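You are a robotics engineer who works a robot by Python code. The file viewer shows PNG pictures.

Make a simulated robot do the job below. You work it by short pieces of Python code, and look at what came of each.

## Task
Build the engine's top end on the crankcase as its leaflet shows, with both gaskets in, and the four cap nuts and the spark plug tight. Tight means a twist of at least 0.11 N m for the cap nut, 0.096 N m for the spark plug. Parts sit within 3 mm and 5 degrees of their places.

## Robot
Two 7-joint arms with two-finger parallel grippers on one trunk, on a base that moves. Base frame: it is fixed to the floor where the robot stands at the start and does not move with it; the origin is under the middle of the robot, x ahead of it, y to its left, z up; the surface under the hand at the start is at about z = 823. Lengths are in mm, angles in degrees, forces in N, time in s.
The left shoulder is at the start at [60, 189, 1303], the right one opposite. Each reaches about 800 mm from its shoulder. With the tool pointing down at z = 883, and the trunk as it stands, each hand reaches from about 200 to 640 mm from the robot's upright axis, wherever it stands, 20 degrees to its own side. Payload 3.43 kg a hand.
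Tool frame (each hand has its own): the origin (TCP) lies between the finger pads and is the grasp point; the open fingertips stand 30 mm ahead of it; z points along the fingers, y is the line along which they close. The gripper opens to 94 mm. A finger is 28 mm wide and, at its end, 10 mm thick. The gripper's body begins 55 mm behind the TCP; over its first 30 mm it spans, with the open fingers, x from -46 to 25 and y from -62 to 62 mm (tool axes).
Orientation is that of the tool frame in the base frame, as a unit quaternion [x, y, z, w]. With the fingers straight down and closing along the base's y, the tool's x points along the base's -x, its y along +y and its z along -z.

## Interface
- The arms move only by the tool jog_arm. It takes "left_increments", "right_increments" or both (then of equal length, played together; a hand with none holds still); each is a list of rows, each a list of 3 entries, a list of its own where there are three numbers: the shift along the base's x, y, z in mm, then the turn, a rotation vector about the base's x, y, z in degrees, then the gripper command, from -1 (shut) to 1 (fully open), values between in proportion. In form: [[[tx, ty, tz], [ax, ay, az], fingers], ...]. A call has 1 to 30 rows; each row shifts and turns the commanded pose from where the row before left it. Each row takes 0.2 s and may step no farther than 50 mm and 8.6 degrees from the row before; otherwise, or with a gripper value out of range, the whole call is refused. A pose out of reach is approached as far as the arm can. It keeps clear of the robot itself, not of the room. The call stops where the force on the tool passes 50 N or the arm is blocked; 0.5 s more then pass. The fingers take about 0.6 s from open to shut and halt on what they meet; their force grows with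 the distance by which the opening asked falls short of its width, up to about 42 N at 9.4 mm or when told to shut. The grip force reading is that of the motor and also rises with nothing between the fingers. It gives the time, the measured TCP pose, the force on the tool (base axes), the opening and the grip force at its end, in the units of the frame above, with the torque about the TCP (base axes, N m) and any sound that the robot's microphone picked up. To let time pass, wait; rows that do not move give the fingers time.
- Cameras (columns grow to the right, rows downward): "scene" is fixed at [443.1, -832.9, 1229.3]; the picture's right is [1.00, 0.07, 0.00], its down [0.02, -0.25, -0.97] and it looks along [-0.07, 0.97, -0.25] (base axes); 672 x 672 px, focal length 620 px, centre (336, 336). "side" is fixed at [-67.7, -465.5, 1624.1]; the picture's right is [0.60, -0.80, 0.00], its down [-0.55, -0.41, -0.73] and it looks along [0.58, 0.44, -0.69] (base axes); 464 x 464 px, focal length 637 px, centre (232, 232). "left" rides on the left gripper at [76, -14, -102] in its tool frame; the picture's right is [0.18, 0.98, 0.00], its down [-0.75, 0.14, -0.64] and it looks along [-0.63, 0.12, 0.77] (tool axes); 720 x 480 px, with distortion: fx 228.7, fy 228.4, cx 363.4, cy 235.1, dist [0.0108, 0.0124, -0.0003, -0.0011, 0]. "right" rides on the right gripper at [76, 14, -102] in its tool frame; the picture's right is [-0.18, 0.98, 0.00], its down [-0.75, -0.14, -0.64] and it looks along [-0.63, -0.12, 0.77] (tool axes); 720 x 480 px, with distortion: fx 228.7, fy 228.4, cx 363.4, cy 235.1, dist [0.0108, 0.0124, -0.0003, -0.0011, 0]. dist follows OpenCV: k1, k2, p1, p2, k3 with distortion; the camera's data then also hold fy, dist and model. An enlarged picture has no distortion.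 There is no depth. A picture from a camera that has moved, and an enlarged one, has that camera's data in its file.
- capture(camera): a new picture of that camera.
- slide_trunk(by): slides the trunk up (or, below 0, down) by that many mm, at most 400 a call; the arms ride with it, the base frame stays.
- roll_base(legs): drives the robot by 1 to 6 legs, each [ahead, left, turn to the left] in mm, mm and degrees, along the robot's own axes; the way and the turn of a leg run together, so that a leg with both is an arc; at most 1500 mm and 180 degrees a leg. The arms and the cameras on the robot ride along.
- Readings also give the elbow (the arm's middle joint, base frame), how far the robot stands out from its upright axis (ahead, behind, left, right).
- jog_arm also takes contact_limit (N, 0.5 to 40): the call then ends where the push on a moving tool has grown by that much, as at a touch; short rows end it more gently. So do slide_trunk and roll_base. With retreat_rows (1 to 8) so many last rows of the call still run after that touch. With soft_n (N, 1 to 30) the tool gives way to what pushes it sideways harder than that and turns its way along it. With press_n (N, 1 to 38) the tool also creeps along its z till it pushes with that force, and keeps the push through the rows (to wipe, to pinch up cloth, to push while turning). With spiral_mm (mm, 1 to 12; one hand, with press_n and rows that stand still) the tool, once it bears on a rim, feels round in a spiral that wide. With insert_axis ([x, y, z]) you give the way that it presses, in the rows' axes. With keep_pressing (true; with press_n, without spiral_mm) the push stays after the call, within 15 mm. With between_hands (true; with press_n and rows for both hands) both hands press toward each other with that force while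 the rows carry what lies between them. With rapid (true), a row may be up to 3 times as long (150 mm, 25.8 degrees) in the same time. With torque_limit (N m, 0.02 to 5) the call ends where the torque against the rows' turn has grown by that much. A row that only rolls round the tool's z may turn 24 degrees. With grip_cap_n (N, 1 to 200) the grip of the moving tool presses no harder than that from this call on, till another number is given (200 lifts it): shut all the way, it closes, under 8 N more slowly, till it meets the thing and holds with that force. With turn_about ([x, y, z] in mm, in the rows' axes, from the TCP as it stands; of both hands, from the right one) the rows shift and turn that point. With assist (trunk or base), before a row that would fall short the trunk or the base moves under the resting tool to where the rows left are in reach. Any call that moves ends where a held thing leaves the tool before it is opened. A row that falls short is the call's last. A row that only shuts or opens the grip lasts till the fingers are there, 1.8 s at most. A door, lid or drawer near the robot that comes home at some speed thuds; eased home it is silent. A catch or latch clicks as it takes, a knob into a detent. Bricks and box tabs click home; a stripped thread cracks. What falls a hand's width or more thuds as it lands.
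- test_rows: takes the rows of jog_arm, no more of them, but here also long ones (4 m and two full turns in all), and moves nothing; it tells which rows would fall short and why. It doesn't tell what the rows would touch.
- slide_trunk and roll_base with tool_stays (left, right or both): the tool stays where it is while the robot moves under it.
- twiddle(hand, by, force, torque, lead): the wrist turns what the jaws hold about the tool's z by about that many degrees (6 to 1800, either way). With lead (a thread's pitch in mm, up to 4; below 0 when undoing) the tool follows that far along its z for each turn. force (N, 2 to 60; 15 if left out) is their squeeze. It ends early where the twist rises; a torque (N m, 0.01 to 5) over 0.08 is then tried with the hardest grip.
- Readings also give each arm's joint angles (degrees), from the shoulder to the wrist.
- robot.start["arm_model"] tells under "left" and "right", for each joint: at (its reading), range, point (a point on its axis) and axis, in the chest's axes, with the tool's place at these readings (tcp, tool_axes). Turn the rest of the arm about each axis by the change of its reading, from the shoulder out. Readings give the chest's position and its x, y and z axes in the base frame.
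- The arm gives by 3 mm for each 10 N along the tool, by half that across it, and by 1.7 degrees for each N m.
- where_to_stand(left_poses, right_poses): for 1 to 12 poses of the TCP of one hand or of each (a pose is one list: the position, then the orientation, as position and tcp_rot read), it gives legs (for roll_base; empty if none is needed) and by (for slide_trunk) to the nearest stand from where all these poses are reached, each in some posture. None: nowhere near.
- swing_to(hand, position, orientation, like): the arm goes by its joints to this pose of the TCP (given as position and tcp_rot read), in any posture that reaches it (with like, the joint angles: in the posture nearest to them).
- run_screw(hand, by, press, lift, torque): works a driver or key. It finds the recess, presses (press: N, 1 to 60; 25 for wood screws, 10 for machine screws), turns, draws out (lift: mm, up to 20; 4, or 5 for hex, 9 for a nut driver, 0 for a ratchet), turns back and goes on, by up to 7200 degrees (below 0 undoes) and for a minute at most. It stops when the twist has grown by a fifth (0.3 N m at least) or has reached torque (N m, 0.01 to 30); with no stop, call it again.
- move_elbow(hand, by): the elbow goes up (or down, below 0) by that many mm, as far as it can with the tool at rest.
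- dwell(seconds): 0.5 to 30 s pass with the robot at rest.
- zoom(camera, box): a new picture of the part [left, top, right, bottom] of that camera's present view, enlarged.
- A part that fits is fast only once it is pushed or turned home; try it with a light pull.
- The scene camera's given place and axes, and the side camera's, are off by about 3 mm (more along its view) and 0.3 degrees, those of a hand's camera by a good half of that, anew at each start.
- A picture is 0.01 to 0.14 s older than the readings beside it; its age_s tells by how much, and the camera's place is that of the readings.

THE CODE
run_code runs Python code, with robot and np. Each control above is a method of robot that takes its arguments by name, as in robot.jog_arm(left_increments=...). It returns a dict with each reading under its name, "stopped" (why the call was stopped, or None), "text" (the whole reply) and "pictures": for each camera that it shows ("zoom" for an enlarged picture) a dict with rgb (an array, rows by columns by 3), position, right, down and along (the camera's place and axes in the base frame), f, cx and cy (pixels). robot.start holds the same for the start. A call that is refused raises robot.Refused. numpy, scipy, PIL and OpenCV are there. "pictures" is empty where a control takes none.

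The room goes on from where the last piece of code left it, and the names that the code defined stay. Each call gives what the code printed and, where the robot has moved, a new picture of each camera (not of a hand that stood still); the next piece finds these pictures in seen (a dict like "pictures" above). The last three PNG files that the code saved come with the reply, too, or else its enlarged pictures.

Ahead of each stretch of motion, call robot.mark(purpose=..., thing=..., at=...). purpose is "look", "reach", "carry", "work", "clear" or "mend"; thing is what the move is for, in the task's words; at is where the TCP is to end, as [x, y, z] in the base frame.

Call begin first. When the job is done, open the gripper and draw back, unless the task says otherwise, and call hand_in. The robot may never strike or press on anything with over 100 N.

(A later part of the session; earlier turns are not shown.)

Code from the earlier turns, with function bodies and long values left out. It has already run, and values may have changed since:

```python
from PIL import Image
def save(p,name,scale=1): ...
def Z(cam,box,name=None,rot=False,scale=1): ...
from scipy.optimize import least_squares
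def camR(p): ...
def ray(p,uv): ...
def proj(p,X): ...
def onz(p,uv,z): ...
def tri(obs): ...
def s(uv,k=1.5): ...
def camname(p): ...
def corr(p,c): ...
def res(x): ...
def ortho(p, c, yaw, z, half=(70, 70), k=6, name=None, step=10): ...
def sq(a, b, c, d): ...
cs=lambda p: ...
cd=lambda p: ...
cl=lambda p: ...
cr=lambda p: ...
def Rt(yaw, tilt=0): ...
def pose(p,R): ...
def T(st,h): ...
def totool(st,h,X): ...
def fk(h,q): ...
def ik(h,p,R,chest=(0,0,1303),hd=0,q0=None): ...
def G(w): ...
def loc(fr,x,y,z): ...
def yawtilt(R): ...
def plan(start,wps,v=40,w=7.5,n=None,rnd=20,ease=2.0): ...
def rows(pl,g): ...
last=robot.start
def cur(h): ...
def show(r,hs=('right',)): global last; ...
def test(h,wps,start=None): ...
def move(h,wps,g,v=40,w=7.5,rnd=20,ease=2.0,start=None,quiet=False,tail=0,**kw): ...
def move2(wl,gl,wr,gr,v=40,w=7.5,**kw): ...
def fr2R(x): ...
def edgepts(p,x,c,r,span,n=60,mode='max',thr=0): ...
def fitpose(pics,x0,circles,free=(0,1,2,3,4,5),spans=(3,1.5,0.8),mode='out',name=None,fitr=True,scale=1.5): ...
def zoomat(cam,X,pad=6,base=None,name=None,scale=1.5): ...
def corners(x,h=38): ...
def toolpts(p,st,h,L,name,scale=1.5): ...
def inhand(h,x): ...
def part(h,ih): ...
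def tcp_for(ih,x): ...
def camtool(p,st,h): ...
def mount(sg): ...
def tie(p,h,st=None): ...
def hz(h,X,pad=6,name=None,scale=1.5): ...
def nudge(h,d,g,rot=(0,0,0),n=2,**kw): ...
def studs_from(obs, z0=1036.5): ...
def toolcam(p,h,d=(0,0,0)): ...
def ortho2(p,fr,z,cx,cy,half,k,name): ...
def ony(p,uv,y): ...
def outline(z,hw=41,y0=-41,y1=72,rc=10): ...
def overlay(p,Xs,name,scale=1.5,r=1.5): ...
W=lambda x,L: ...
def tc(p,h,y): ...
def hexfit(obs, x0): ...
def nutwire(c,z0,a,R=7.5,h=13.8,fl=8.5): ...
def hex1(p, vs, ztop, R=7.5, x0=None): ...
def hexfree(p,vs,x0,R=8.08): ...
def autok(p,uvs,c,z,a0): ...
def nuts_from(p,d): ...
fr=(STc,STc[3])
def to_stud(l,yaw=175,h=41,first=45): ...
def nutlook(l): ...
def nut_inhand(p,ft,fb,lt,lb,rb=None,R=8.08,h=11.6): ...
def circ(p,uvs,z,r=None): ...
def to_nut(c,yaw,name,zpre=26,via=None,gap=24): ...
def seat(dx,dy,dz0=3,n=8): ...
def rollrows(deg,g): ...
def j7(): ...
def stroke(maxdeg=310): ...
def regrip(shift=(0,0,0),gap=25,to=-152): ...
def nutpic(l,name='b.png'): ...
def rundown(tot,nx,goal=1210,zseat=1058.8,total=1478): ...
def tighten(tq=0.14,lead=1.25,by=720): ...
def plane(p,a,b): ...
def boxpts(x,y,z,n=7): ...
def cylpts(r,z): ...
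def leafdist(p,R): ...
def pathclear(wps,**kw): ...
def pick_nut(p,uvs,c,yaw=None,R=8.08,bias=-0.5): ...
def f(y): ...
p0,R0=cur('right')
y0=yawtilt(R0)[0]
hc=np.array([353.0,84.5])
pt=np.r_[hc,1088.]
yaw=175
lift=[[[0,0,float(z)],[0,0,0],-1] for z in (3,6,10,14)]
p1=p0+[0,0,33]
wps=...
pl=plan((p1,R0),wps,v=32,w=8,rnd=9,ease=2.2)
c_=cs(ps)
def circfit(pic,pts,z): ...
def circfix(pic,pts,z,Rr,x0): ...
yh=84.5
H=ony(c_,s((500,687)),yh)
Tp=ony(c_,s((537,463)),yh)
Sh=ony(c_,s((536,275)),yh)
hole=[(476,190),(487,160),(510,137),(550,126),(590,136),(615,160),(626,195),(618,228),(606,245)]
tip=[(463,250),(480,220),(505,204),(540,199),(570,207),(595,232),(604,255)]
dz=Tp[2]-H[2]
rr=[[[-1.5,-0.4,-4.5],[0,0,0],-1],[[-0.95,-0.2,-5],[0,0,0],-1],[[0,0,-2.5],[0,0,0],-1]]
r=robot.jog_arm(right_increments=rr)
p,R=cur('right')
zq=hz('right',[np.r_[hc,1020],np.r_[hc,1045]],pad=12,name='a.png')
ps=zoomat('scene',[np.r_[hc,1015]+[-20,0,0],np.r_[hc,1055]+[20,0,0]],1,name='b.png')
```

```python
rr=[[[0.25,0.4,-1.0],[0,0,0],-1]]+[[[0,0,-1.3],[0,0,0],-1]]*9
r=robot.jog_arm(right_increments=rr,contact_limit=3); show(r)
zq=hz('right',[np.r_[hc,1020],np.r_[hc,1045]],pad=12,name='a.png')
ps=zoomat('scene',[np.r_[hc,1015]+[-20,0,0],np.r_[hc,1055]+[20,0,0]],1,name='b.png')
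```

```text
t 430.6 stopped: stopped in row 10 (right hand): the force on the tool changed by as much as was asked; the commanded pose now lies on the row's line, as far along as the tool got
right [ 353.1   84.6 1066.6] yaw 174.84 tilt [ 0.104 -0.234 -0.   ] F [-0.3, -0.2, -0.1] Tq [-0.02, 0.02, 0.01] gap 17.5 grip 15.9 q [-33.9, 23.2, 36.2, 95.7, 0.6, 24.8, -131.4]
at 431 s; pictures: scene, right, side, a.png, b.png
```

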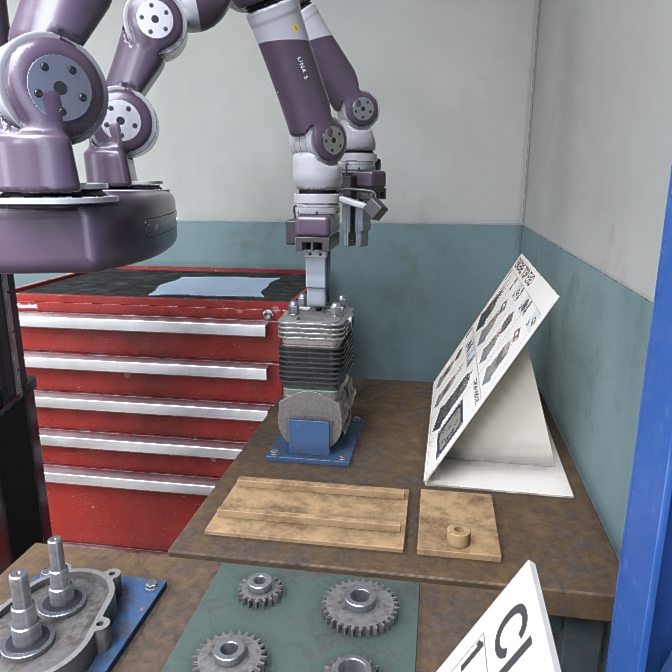

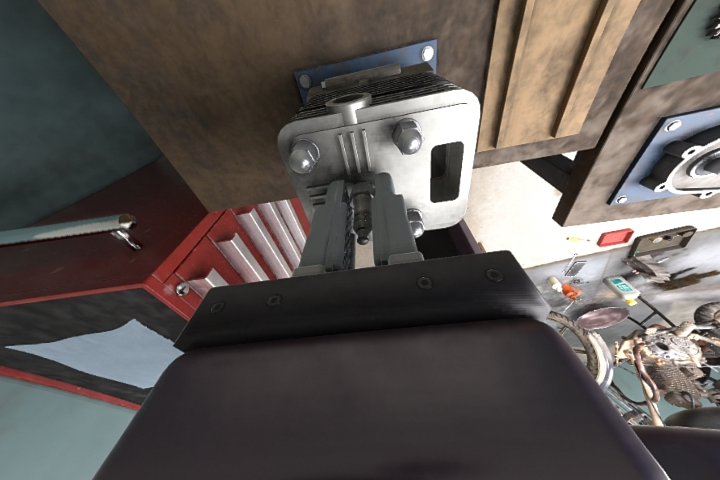

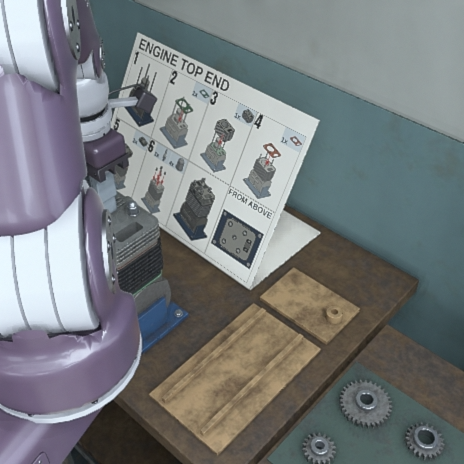

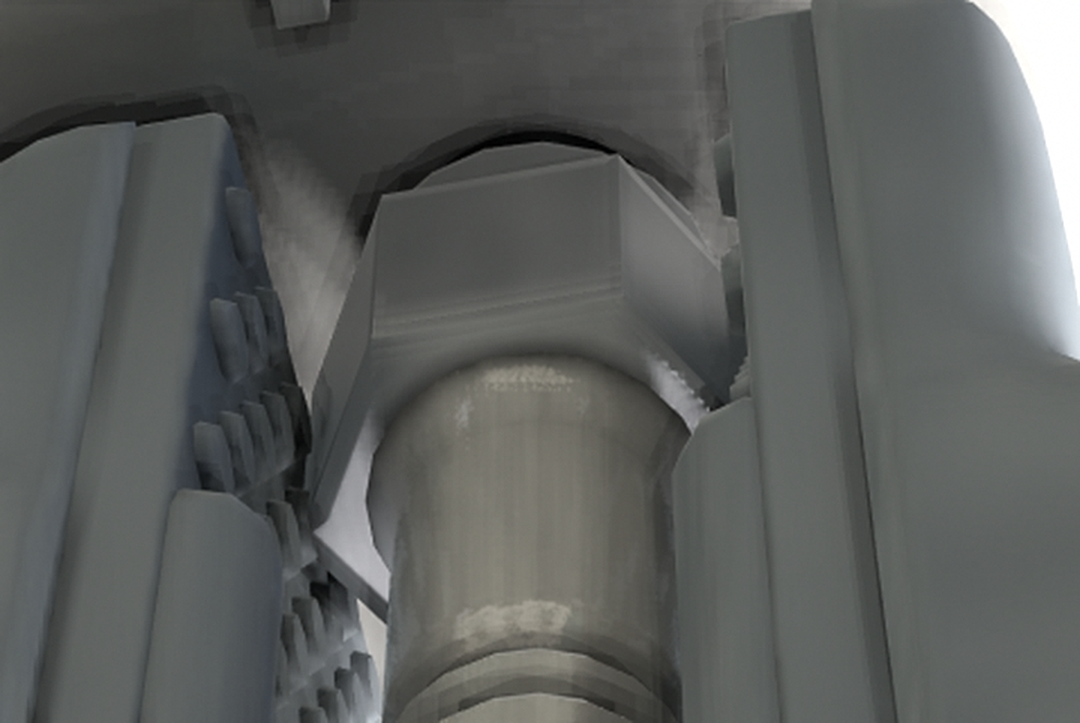

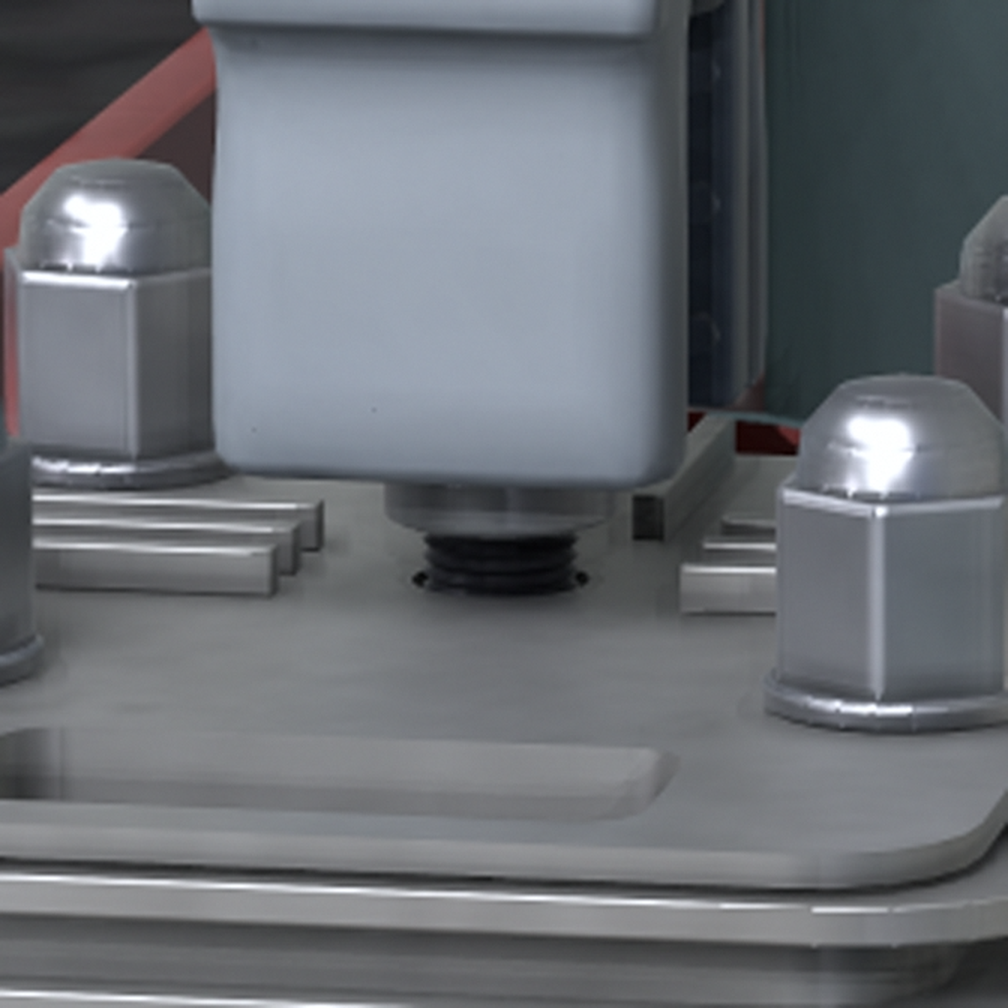

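```python
robot.mark(purpose='work',thing='spark plug',at=[353.3,84.5,1062.3])
d,r=stroke(310); tot=d; print(tot)
ps=zoomat('scene',[np.r_[hc,1015]+[-20,0,0],np.r_[hc,1055]+[20,0,0]],1,name='b.png')
zq=hz('right',[np.r_[hc,1020],np.r_[hc,1070]],pad=14,name='a.png')
```

```text
t 433.8 stopped: None
right [ 353.2   84.  1063.9] yaw -114.75 tilt [ 0.062 -0.097 -0.   ] F [0.2, 1.0, -0.6] Tq [-0.08, -0.06, 0.03] gap 17.5 grip 16.1 q [-34.0, 23.3, 36.4, 95.5, 0.1, 24.8, 158.8]
289.4
at 434 s; pictures: scene, right, side, b.png, a.png
```

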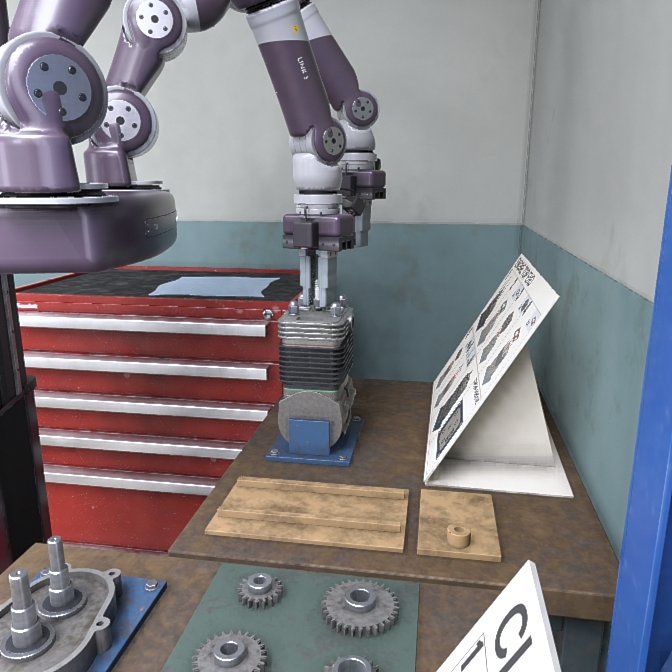

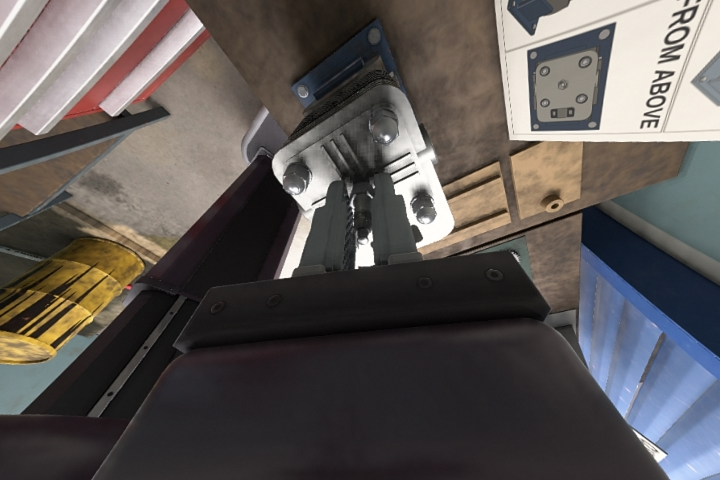

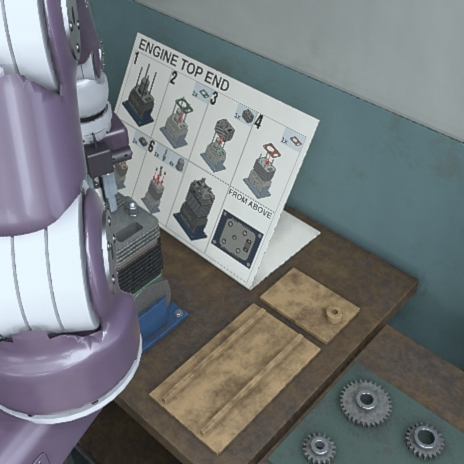

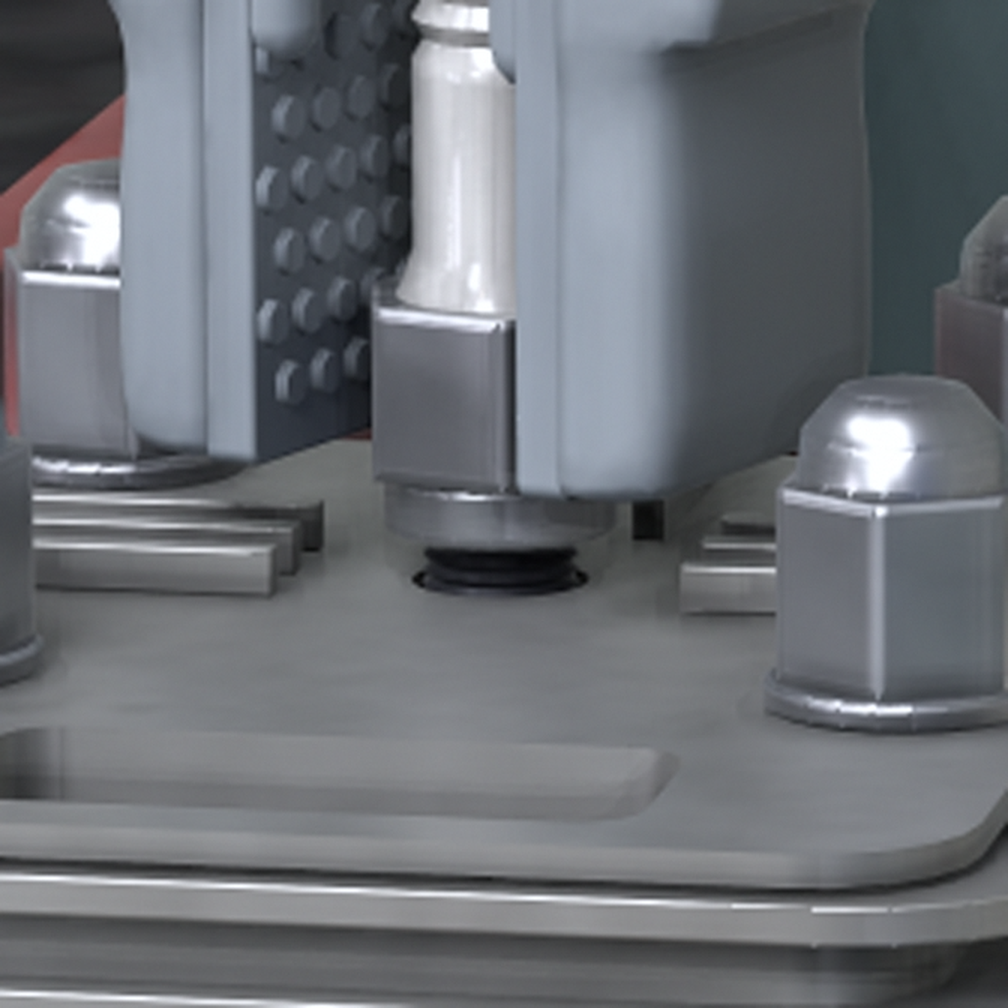

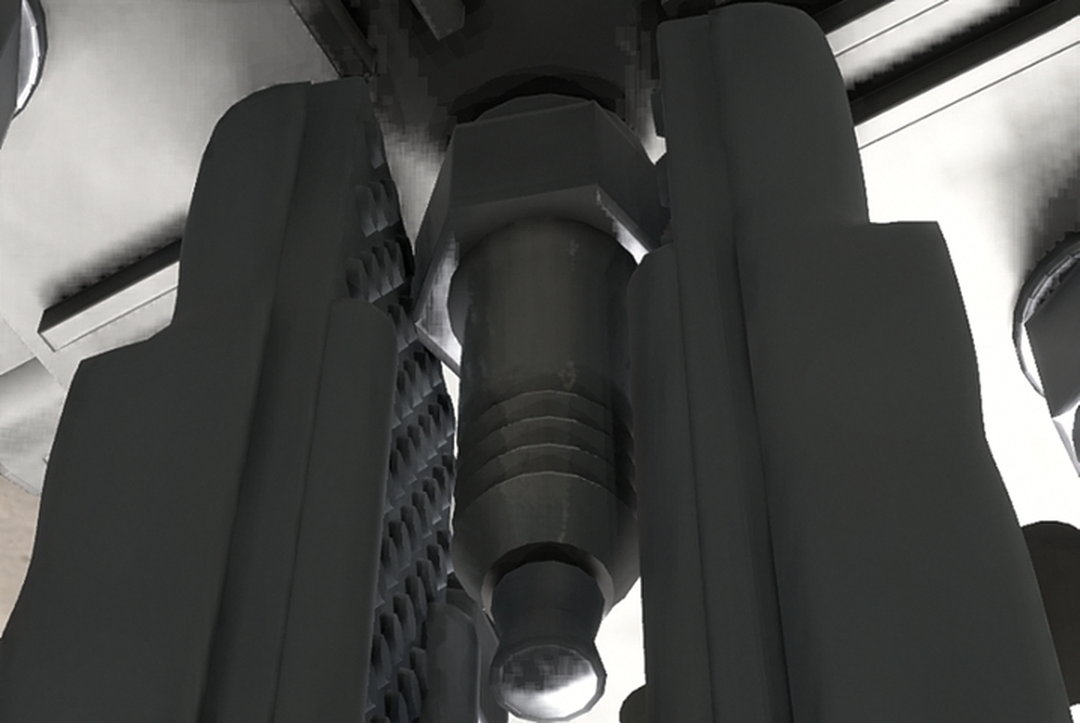

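```python
def plugstroke(maxdeg=300):
    F=np.array(last['right_wrist_force']); sh=0.08*F; sh[2]=0.3
    r=regrip(sh,gap=28,to=j7()-300)
    assert not r['stopped'] and 15.5<r['right_finger_gap']<20.5
    return stroke(maxdeg)
for i in range(2):
    d,r=plugstroke(); tot+=d
    if r['stopped']: break
print(tot)
ps=zoomat('scene',[np.r_[hc,1015]+[-20,0,0],np.r_[hc,1055]+[20,0,0]],1,name='b.png')
```

```text
t 438.6 stopped: None
right [ 352.8   84.4 1064.2] yaw -174.50 tilt [-0.332 -0.245  0.001] F [-0.2, 0.0, 2.4] Tq [0.02, 0.01, 0.0] gap 17.5 grip 15.1 q [-34.1, 23.5, 36.1, 95.6, -0.1, 25.0, -141.2]
t 441.9 stopped: None
right [ 353.2   84.7 1065. ] yaw -114.08 tilt [-0.13  -0.221  0.   ] F [0.6, -2.1, 3.7] Tq [0.02, -0.03, -0.01] gap 17.5 grip 14.7 q [-34.1, 23.7, 36.1, 95.5, -0.5, 24.9, 158.8]
t 446.8 stopped: None
right [ 353.    85.  1063.7] yaw -173.93 tilt [-0.102 -0.235  0.   ] F [-0.1, -0.8, 0.3] Tq [0.03, -0.04, -0.06] gap 17.5 grip 16.0 q [-33.9, 23.8, 35.9, 95.9, 0.3, 24.4, -142.4]
t 450.1 stopped: None
right [ 353.1   85.3 1062.4] yaw -113.92 tilt [ 0.187 -0.288 -0.   ] F [-0.5, 0.7, 2.4] Tq [0.05, 0.0, 0.0] gap 17.5 grip 16.2 q [-33.9, 24.0, 36.0, 95.5, 0.1, 24.8, 158.0]
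888.5999999999999
at 450 s; pictures: scene, side, b.png
```

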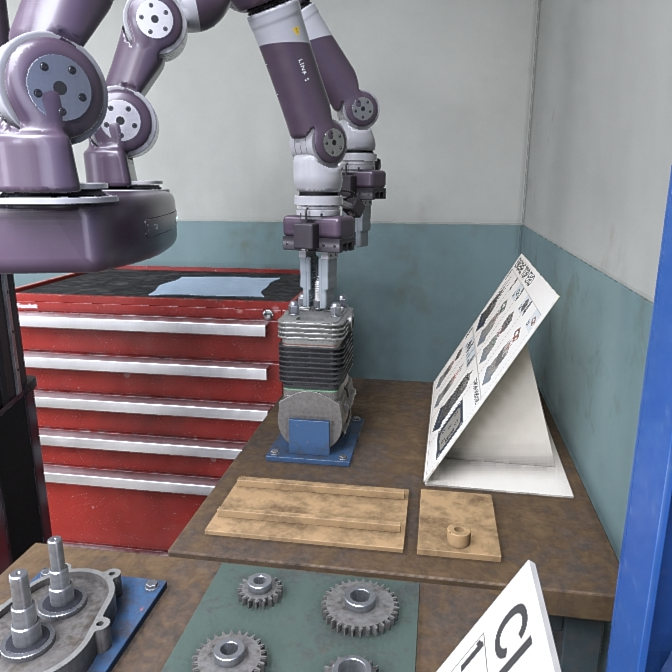

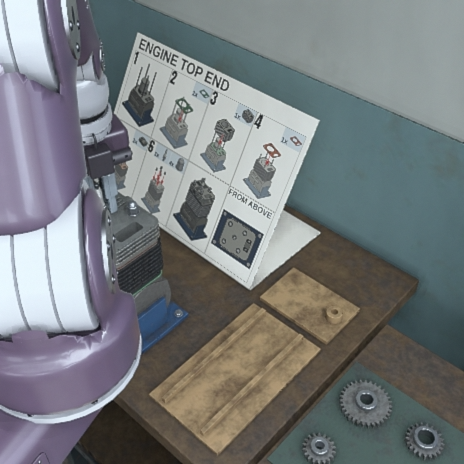

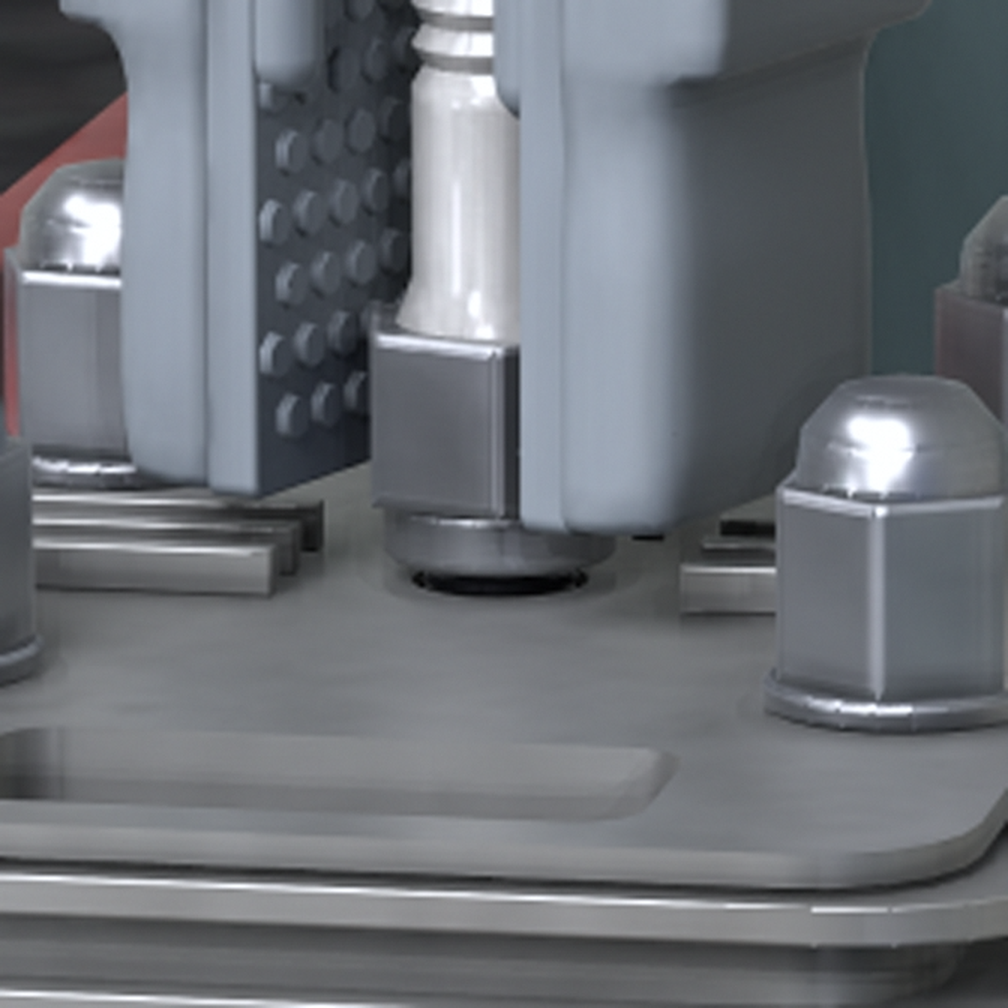

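```python
d,r=plugstroke(); tot+=d; print(tot)
ps0=zoomat('scene',[np.r_[hc,1015]+[-20,0,0],np.r_[hc,1055]+[20,0,0]],1,name='a.png')
if not r['stopped']:
    r=tighten(tq=0.125,lead=1.0,by=720)
ps=zoomat('scene',[np.r_[hc,1015]+[-20,0,0],np.r_[hc,1055]+[20,0,0]],1,name='b.png')
```

```text
t 454.8 stopped: None
right [ 353.3   85.7 1061.7] yaw -173.81 tilt [ 0.127 -0.223 -0.   ] F [-0.1, 1.0, 0.5] Tq [0.02, -0.04, 0.01] gap 17.5 grip 14.6 q [-33.9, 24.0, 36.1, 95.7, 0.4, 24.2, -142.5]
t 458.2 stopped: None
right [ 353.8   85.4 1060.7] yaw -113.83 tilt [ 0.063 -0.096 -0.   ] F [-0.5, 0.9, 3.4] Tq [0.05, -0.04, -0.05] gap 17.5 grip 15.1 q [-34.0, 24.1, 36.2, 95.5, 0.0, 24.3, 158.0]
1188.6
t 488.9 stopped: the twist at the wrist rose to the torque asked for
right [ 354.    85.7 1060.2] yaw 37.45 tilt [0.143 0.291 0.   ] F [-0.9, 0.5, 0.5] Tq [-0.01, -0.01, 0.0] gap 28.5 grip 0.1 q [-34.1, 24.8, 35.3, 95.9, -0.3, 24.2, 7.0]
['fingers rolled: 238.0', 'strokes: 4']
at 489 s; pictures: scene, right, side, a.png, b.png
```

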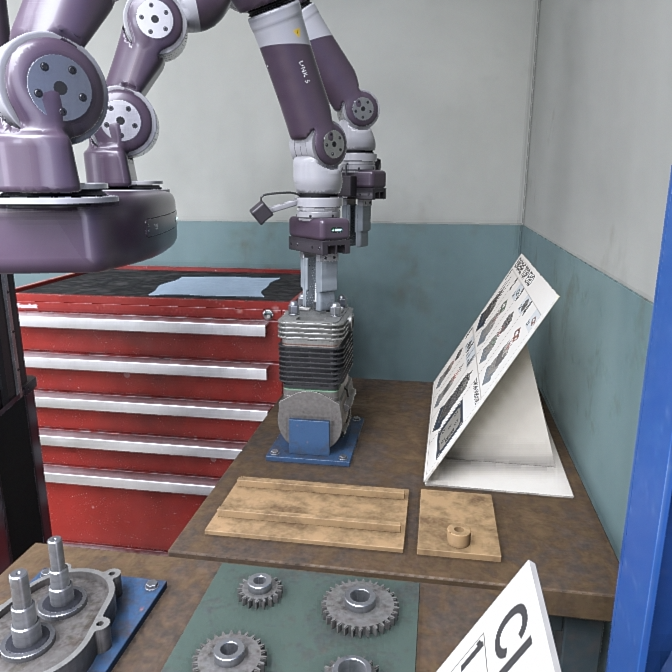

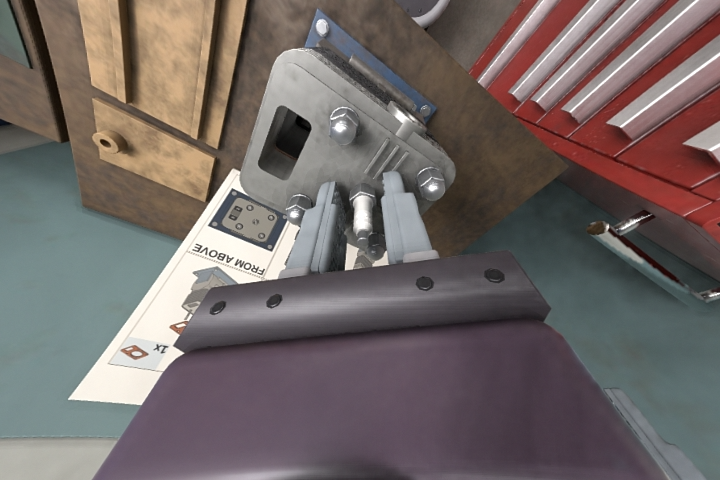

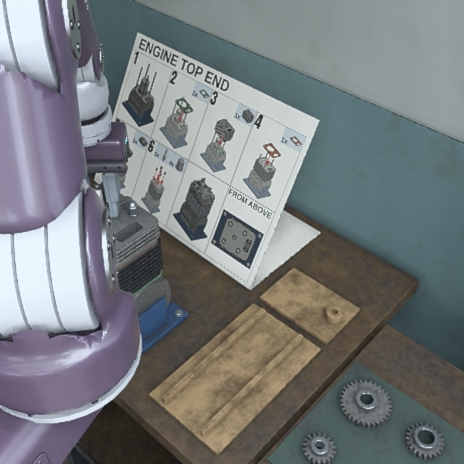

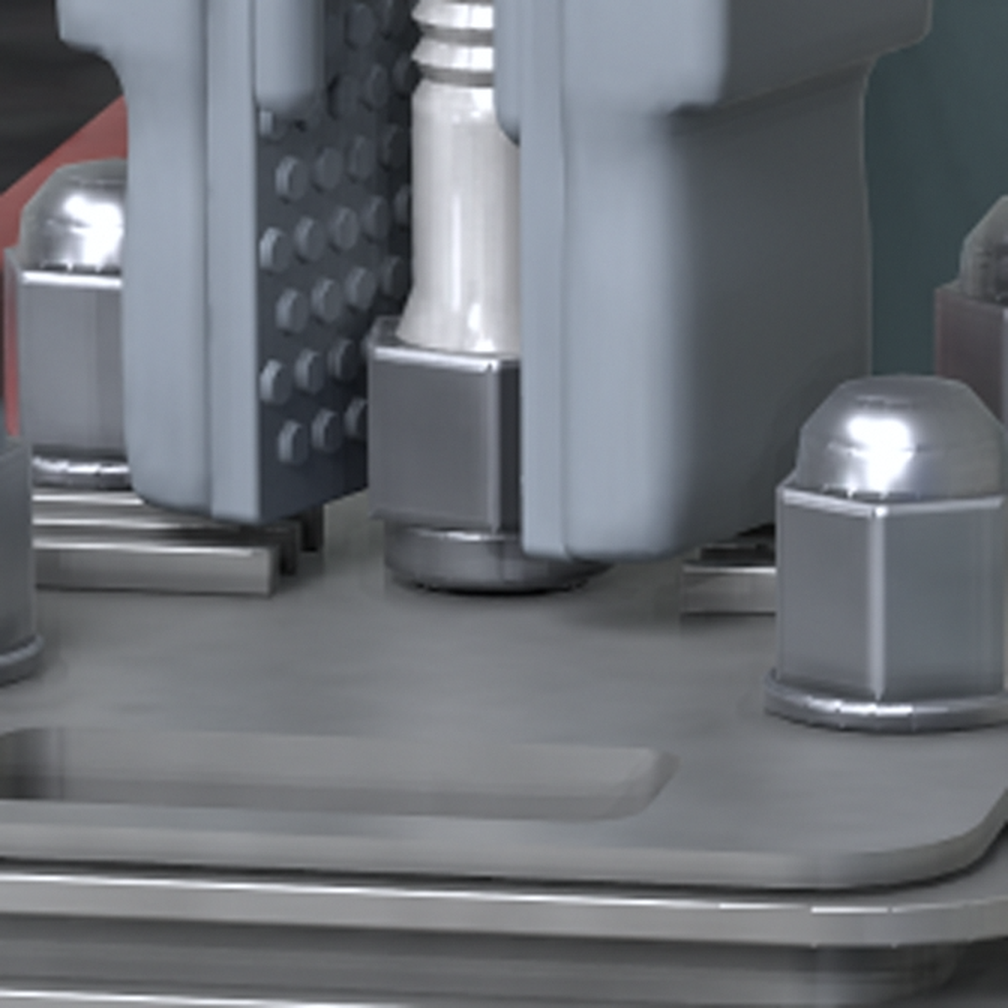

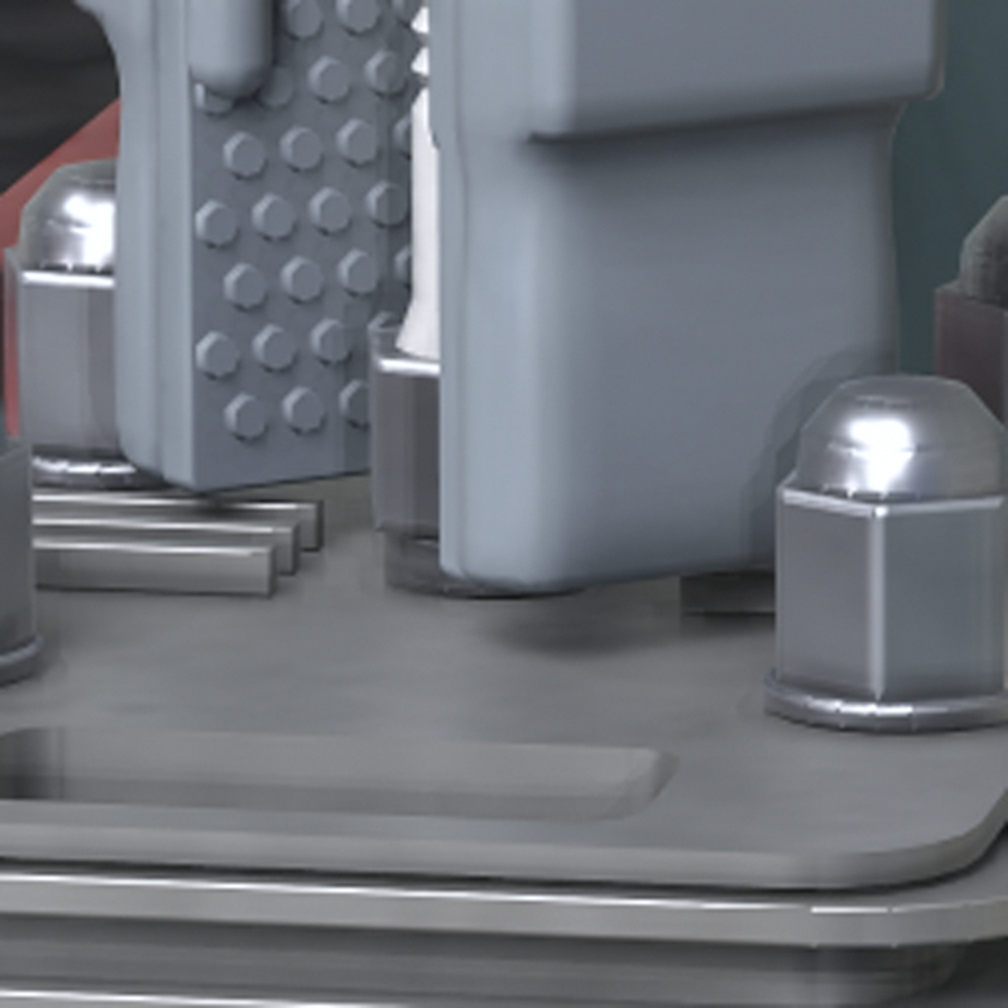

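```python
p0,R0=cur('right')
pe=np.array([330.,-90.,1160.])
robot.mark(purpose='clear',thing='spark plug',at=[float(v) for v in pe])
wps=[(p0+[0,0,85],R0),(pe,R0)]
pl=plan((p0,R0),wps,v=32,w=8,rnd=10,ease=2.5)
zz=np.cumsum([a[2] for a,b in pl])
rr=[[list(map(float,a)),list(map(float,b)),float(G(30) if z<45 else 1.0)] for (a,b),z in zip(pl,zz)]
ll=[[[0,0,0],[0,0,0],r_[2] if r_[2]==1.0 else float(G(14.7))] for r_ in rr]
print(np.round(p0+np.cumsum([a for a,b in pl],0),1))
r=robot.jog_arm(right_increments=rr,left_increments=ll); show(r,('right','left'))
box=np.array([loc(fr,x,y,z) for x in (-50,50) for y in (-60,45) for z in (1010,1080)])
a=zoomat('scene',box,2,name='a.png')
box=np.array([loc(fr,x,y,z) for x in (-70,70) for y in (-75,60) for z in (823,1080)])
b=zoomat('scene',box,2,name='b.png')
c=zoomat('side',box,2,name='c.png')
```

```text
[[ 354.    85.7 1066.3]
 [ 354.    85.7 1084.7]
 [ 354.    85.7 1115.2]
 [ 353.4   81.4 1141.9]
 [ 349.8   54.9 1147.8]
 [ 345.7   24.7 1150.3]
 [ 341.5   -5.5 1152.9]
 [ 337.4  -35.7 1155.4]
 [ 333.3  -65.8 1158. ]
 [ 330.8  -84.  1159.5]
 [ 330.   -90.  1160. ]]
t 491.4 stopped: None
right [ 329.6  -91.2 1158.8] yaw 37.56 tilt [-0.145  0.072 -0.   ] F [0.6, -0.8, 0.0] Tq [0.02, 0.01, -0.02] gap 94.0 grip 0.1 q [-7.9, -5.9, 34.3, 123.3, 0.0, 28.4, -19.5]
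left [ 400.7  314.9 1128.2] yaw -120.10 tilt [ 0.485 -0.382 -0.002] F [-0.6, 0.5, 0.3] Tq [0.02, 0.02, 0.01] gap 93.7 grip 0.1 q [6.4, 22.9, 25.8, 94.8, -0.3, 37.0, -136.5]
at 491 s; pictures: scene, right, left, side, a.png, b.png, c.png
```

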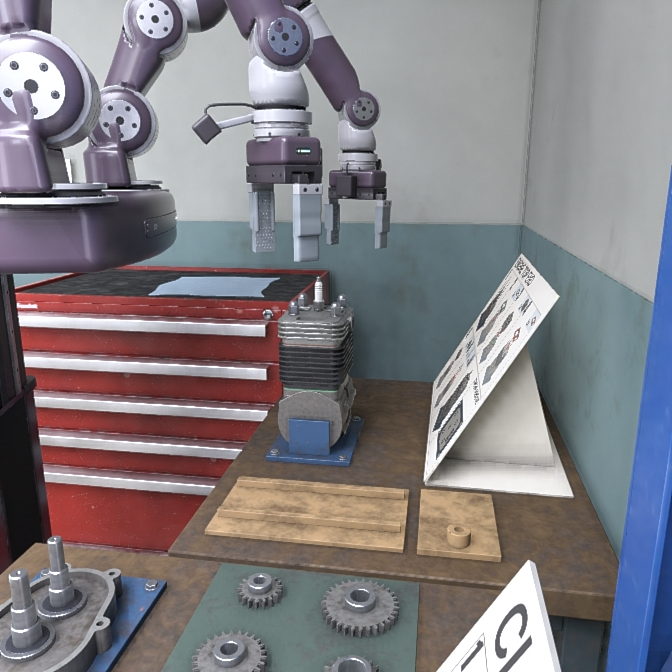

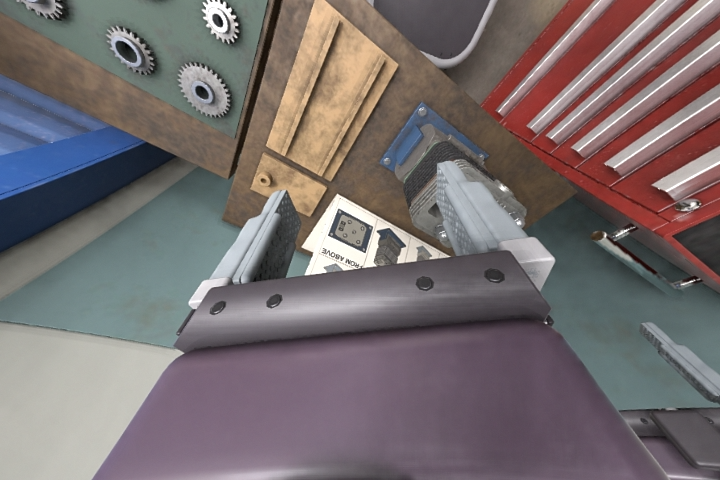

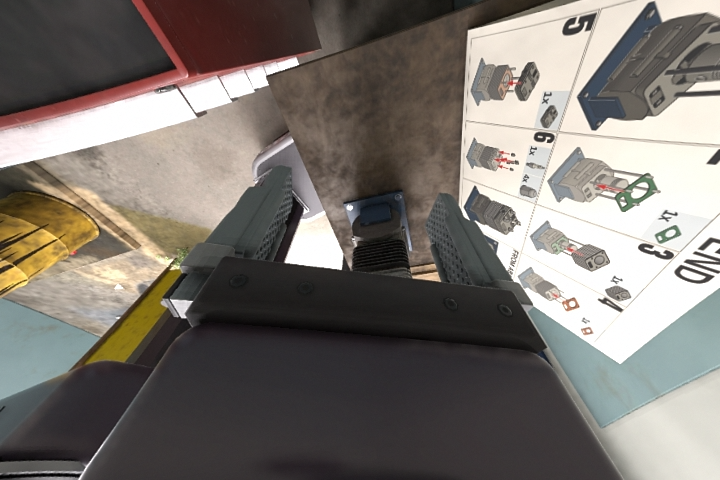

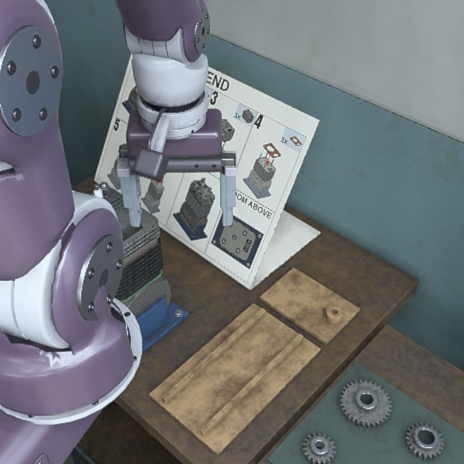

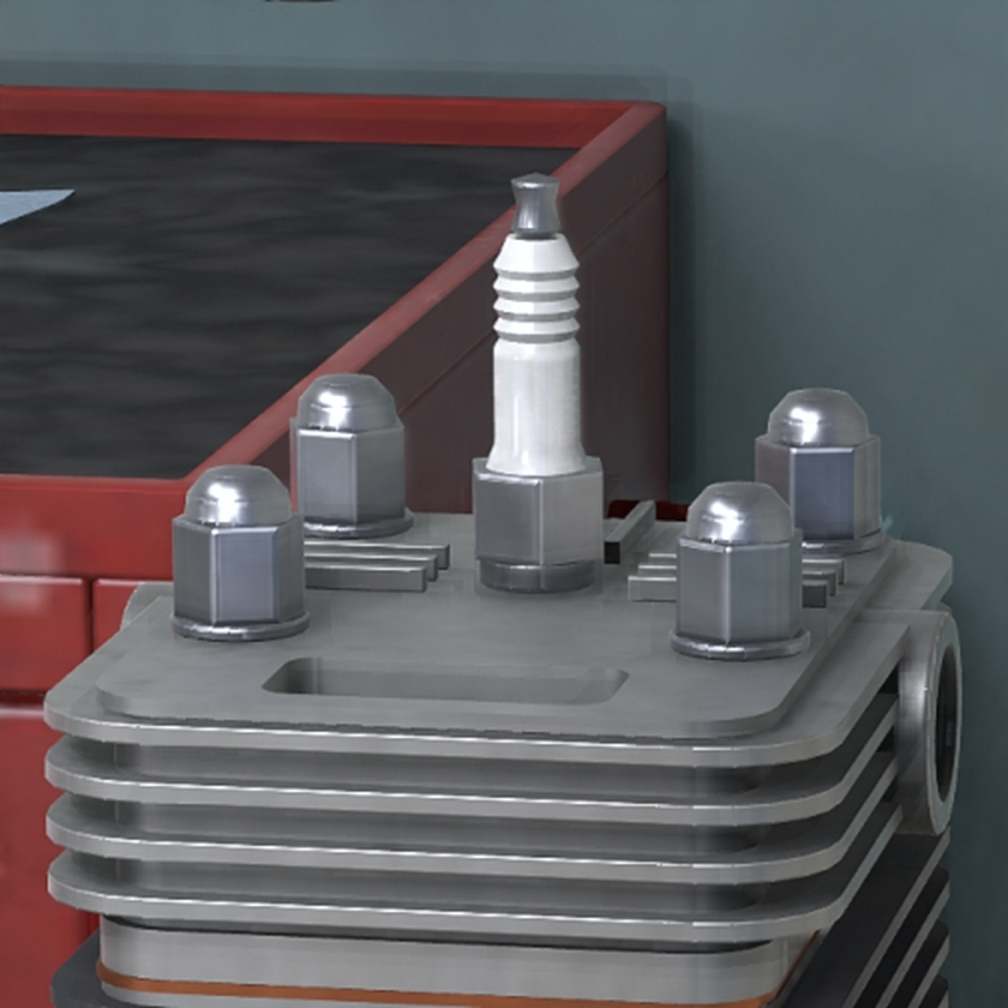

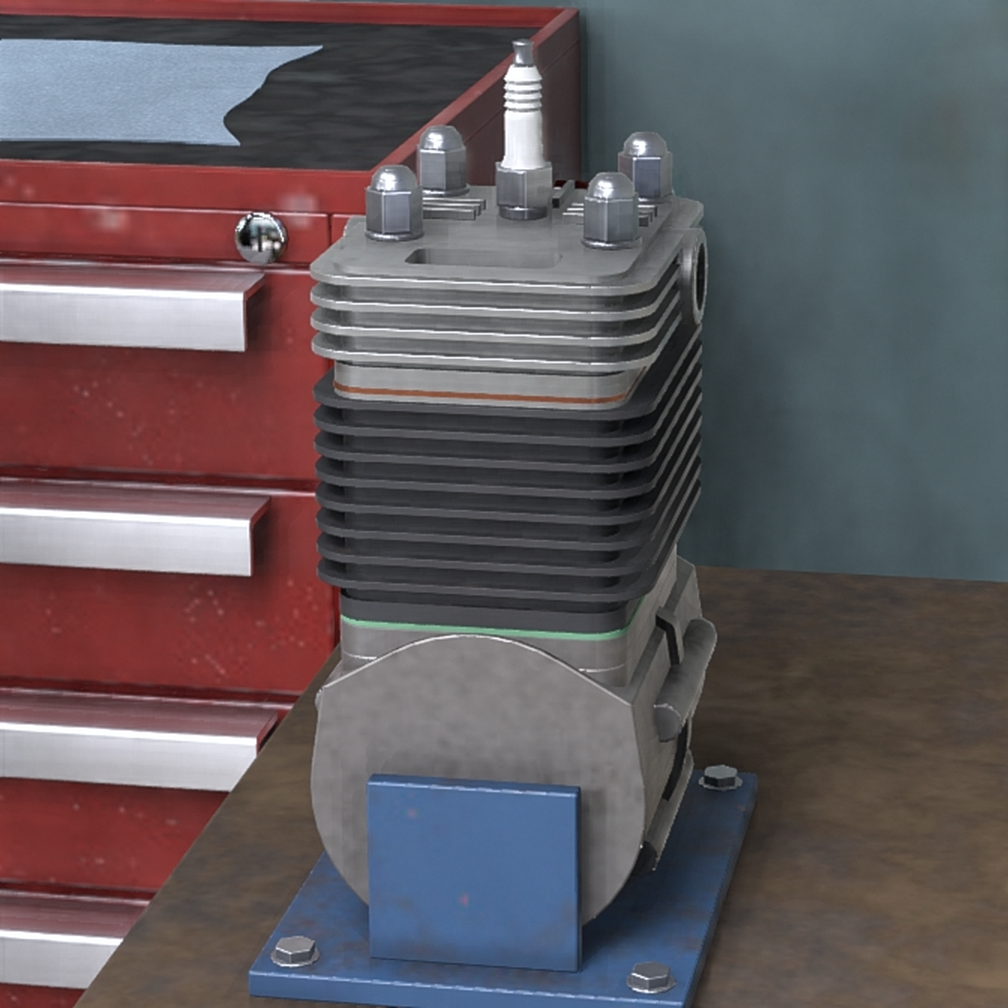

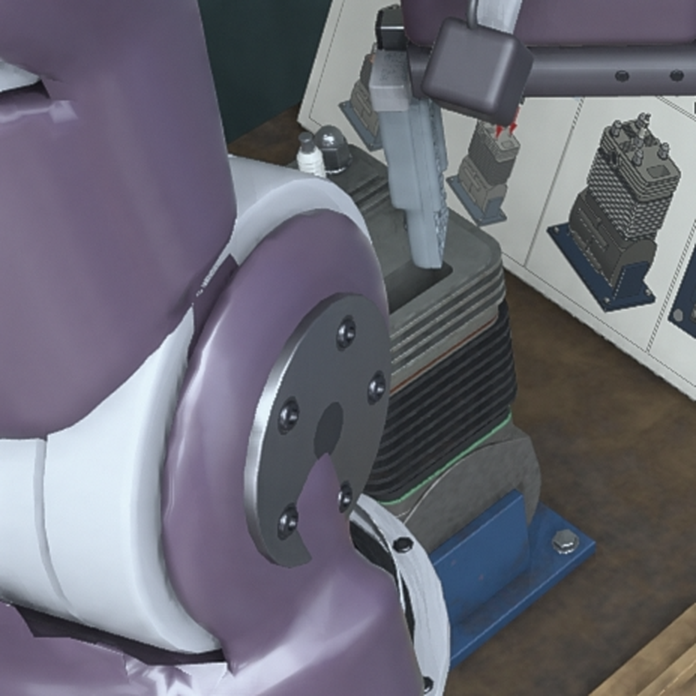

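```python
A=robot.start['pictures']['scene']['rgb']; B=robot.capture(camera='scene')['pictures']['scene']['rgb']
Image.fromarray(np.concatenate([A,B],1)).save('cmp.png')
```

```text
at 491 s; pictures: cmp.png
```

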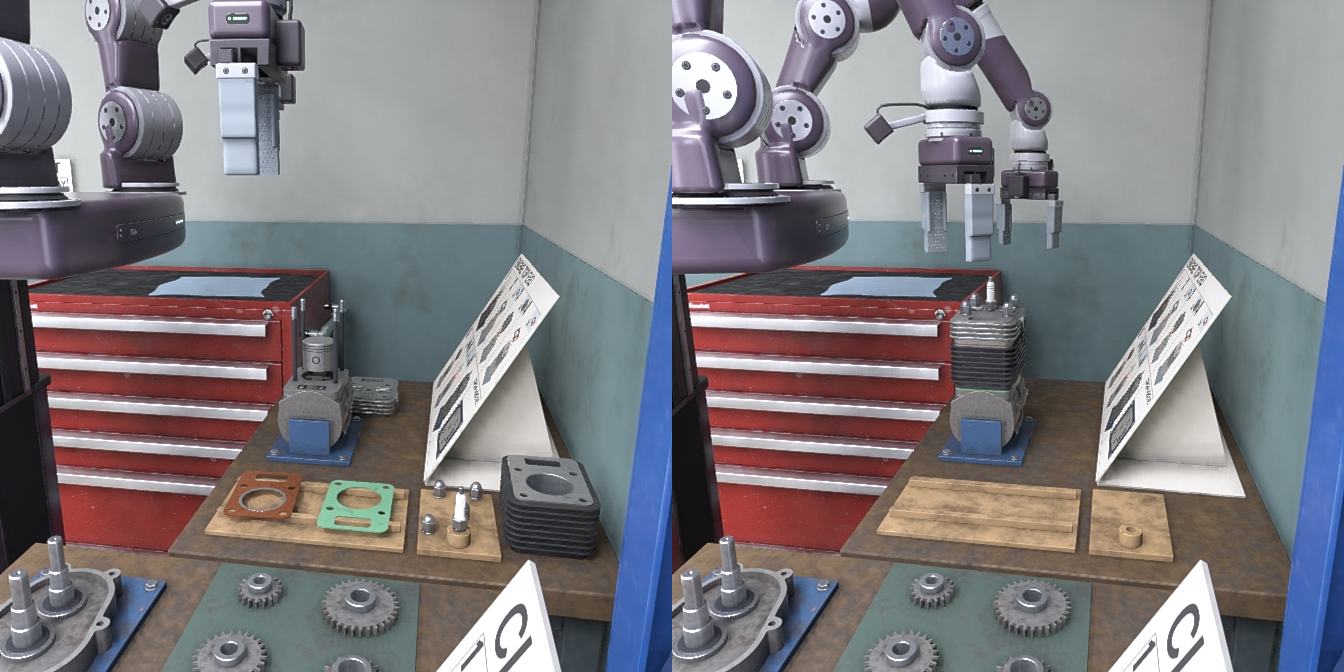

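Request:
hand_in()

```text
Handed in.
```

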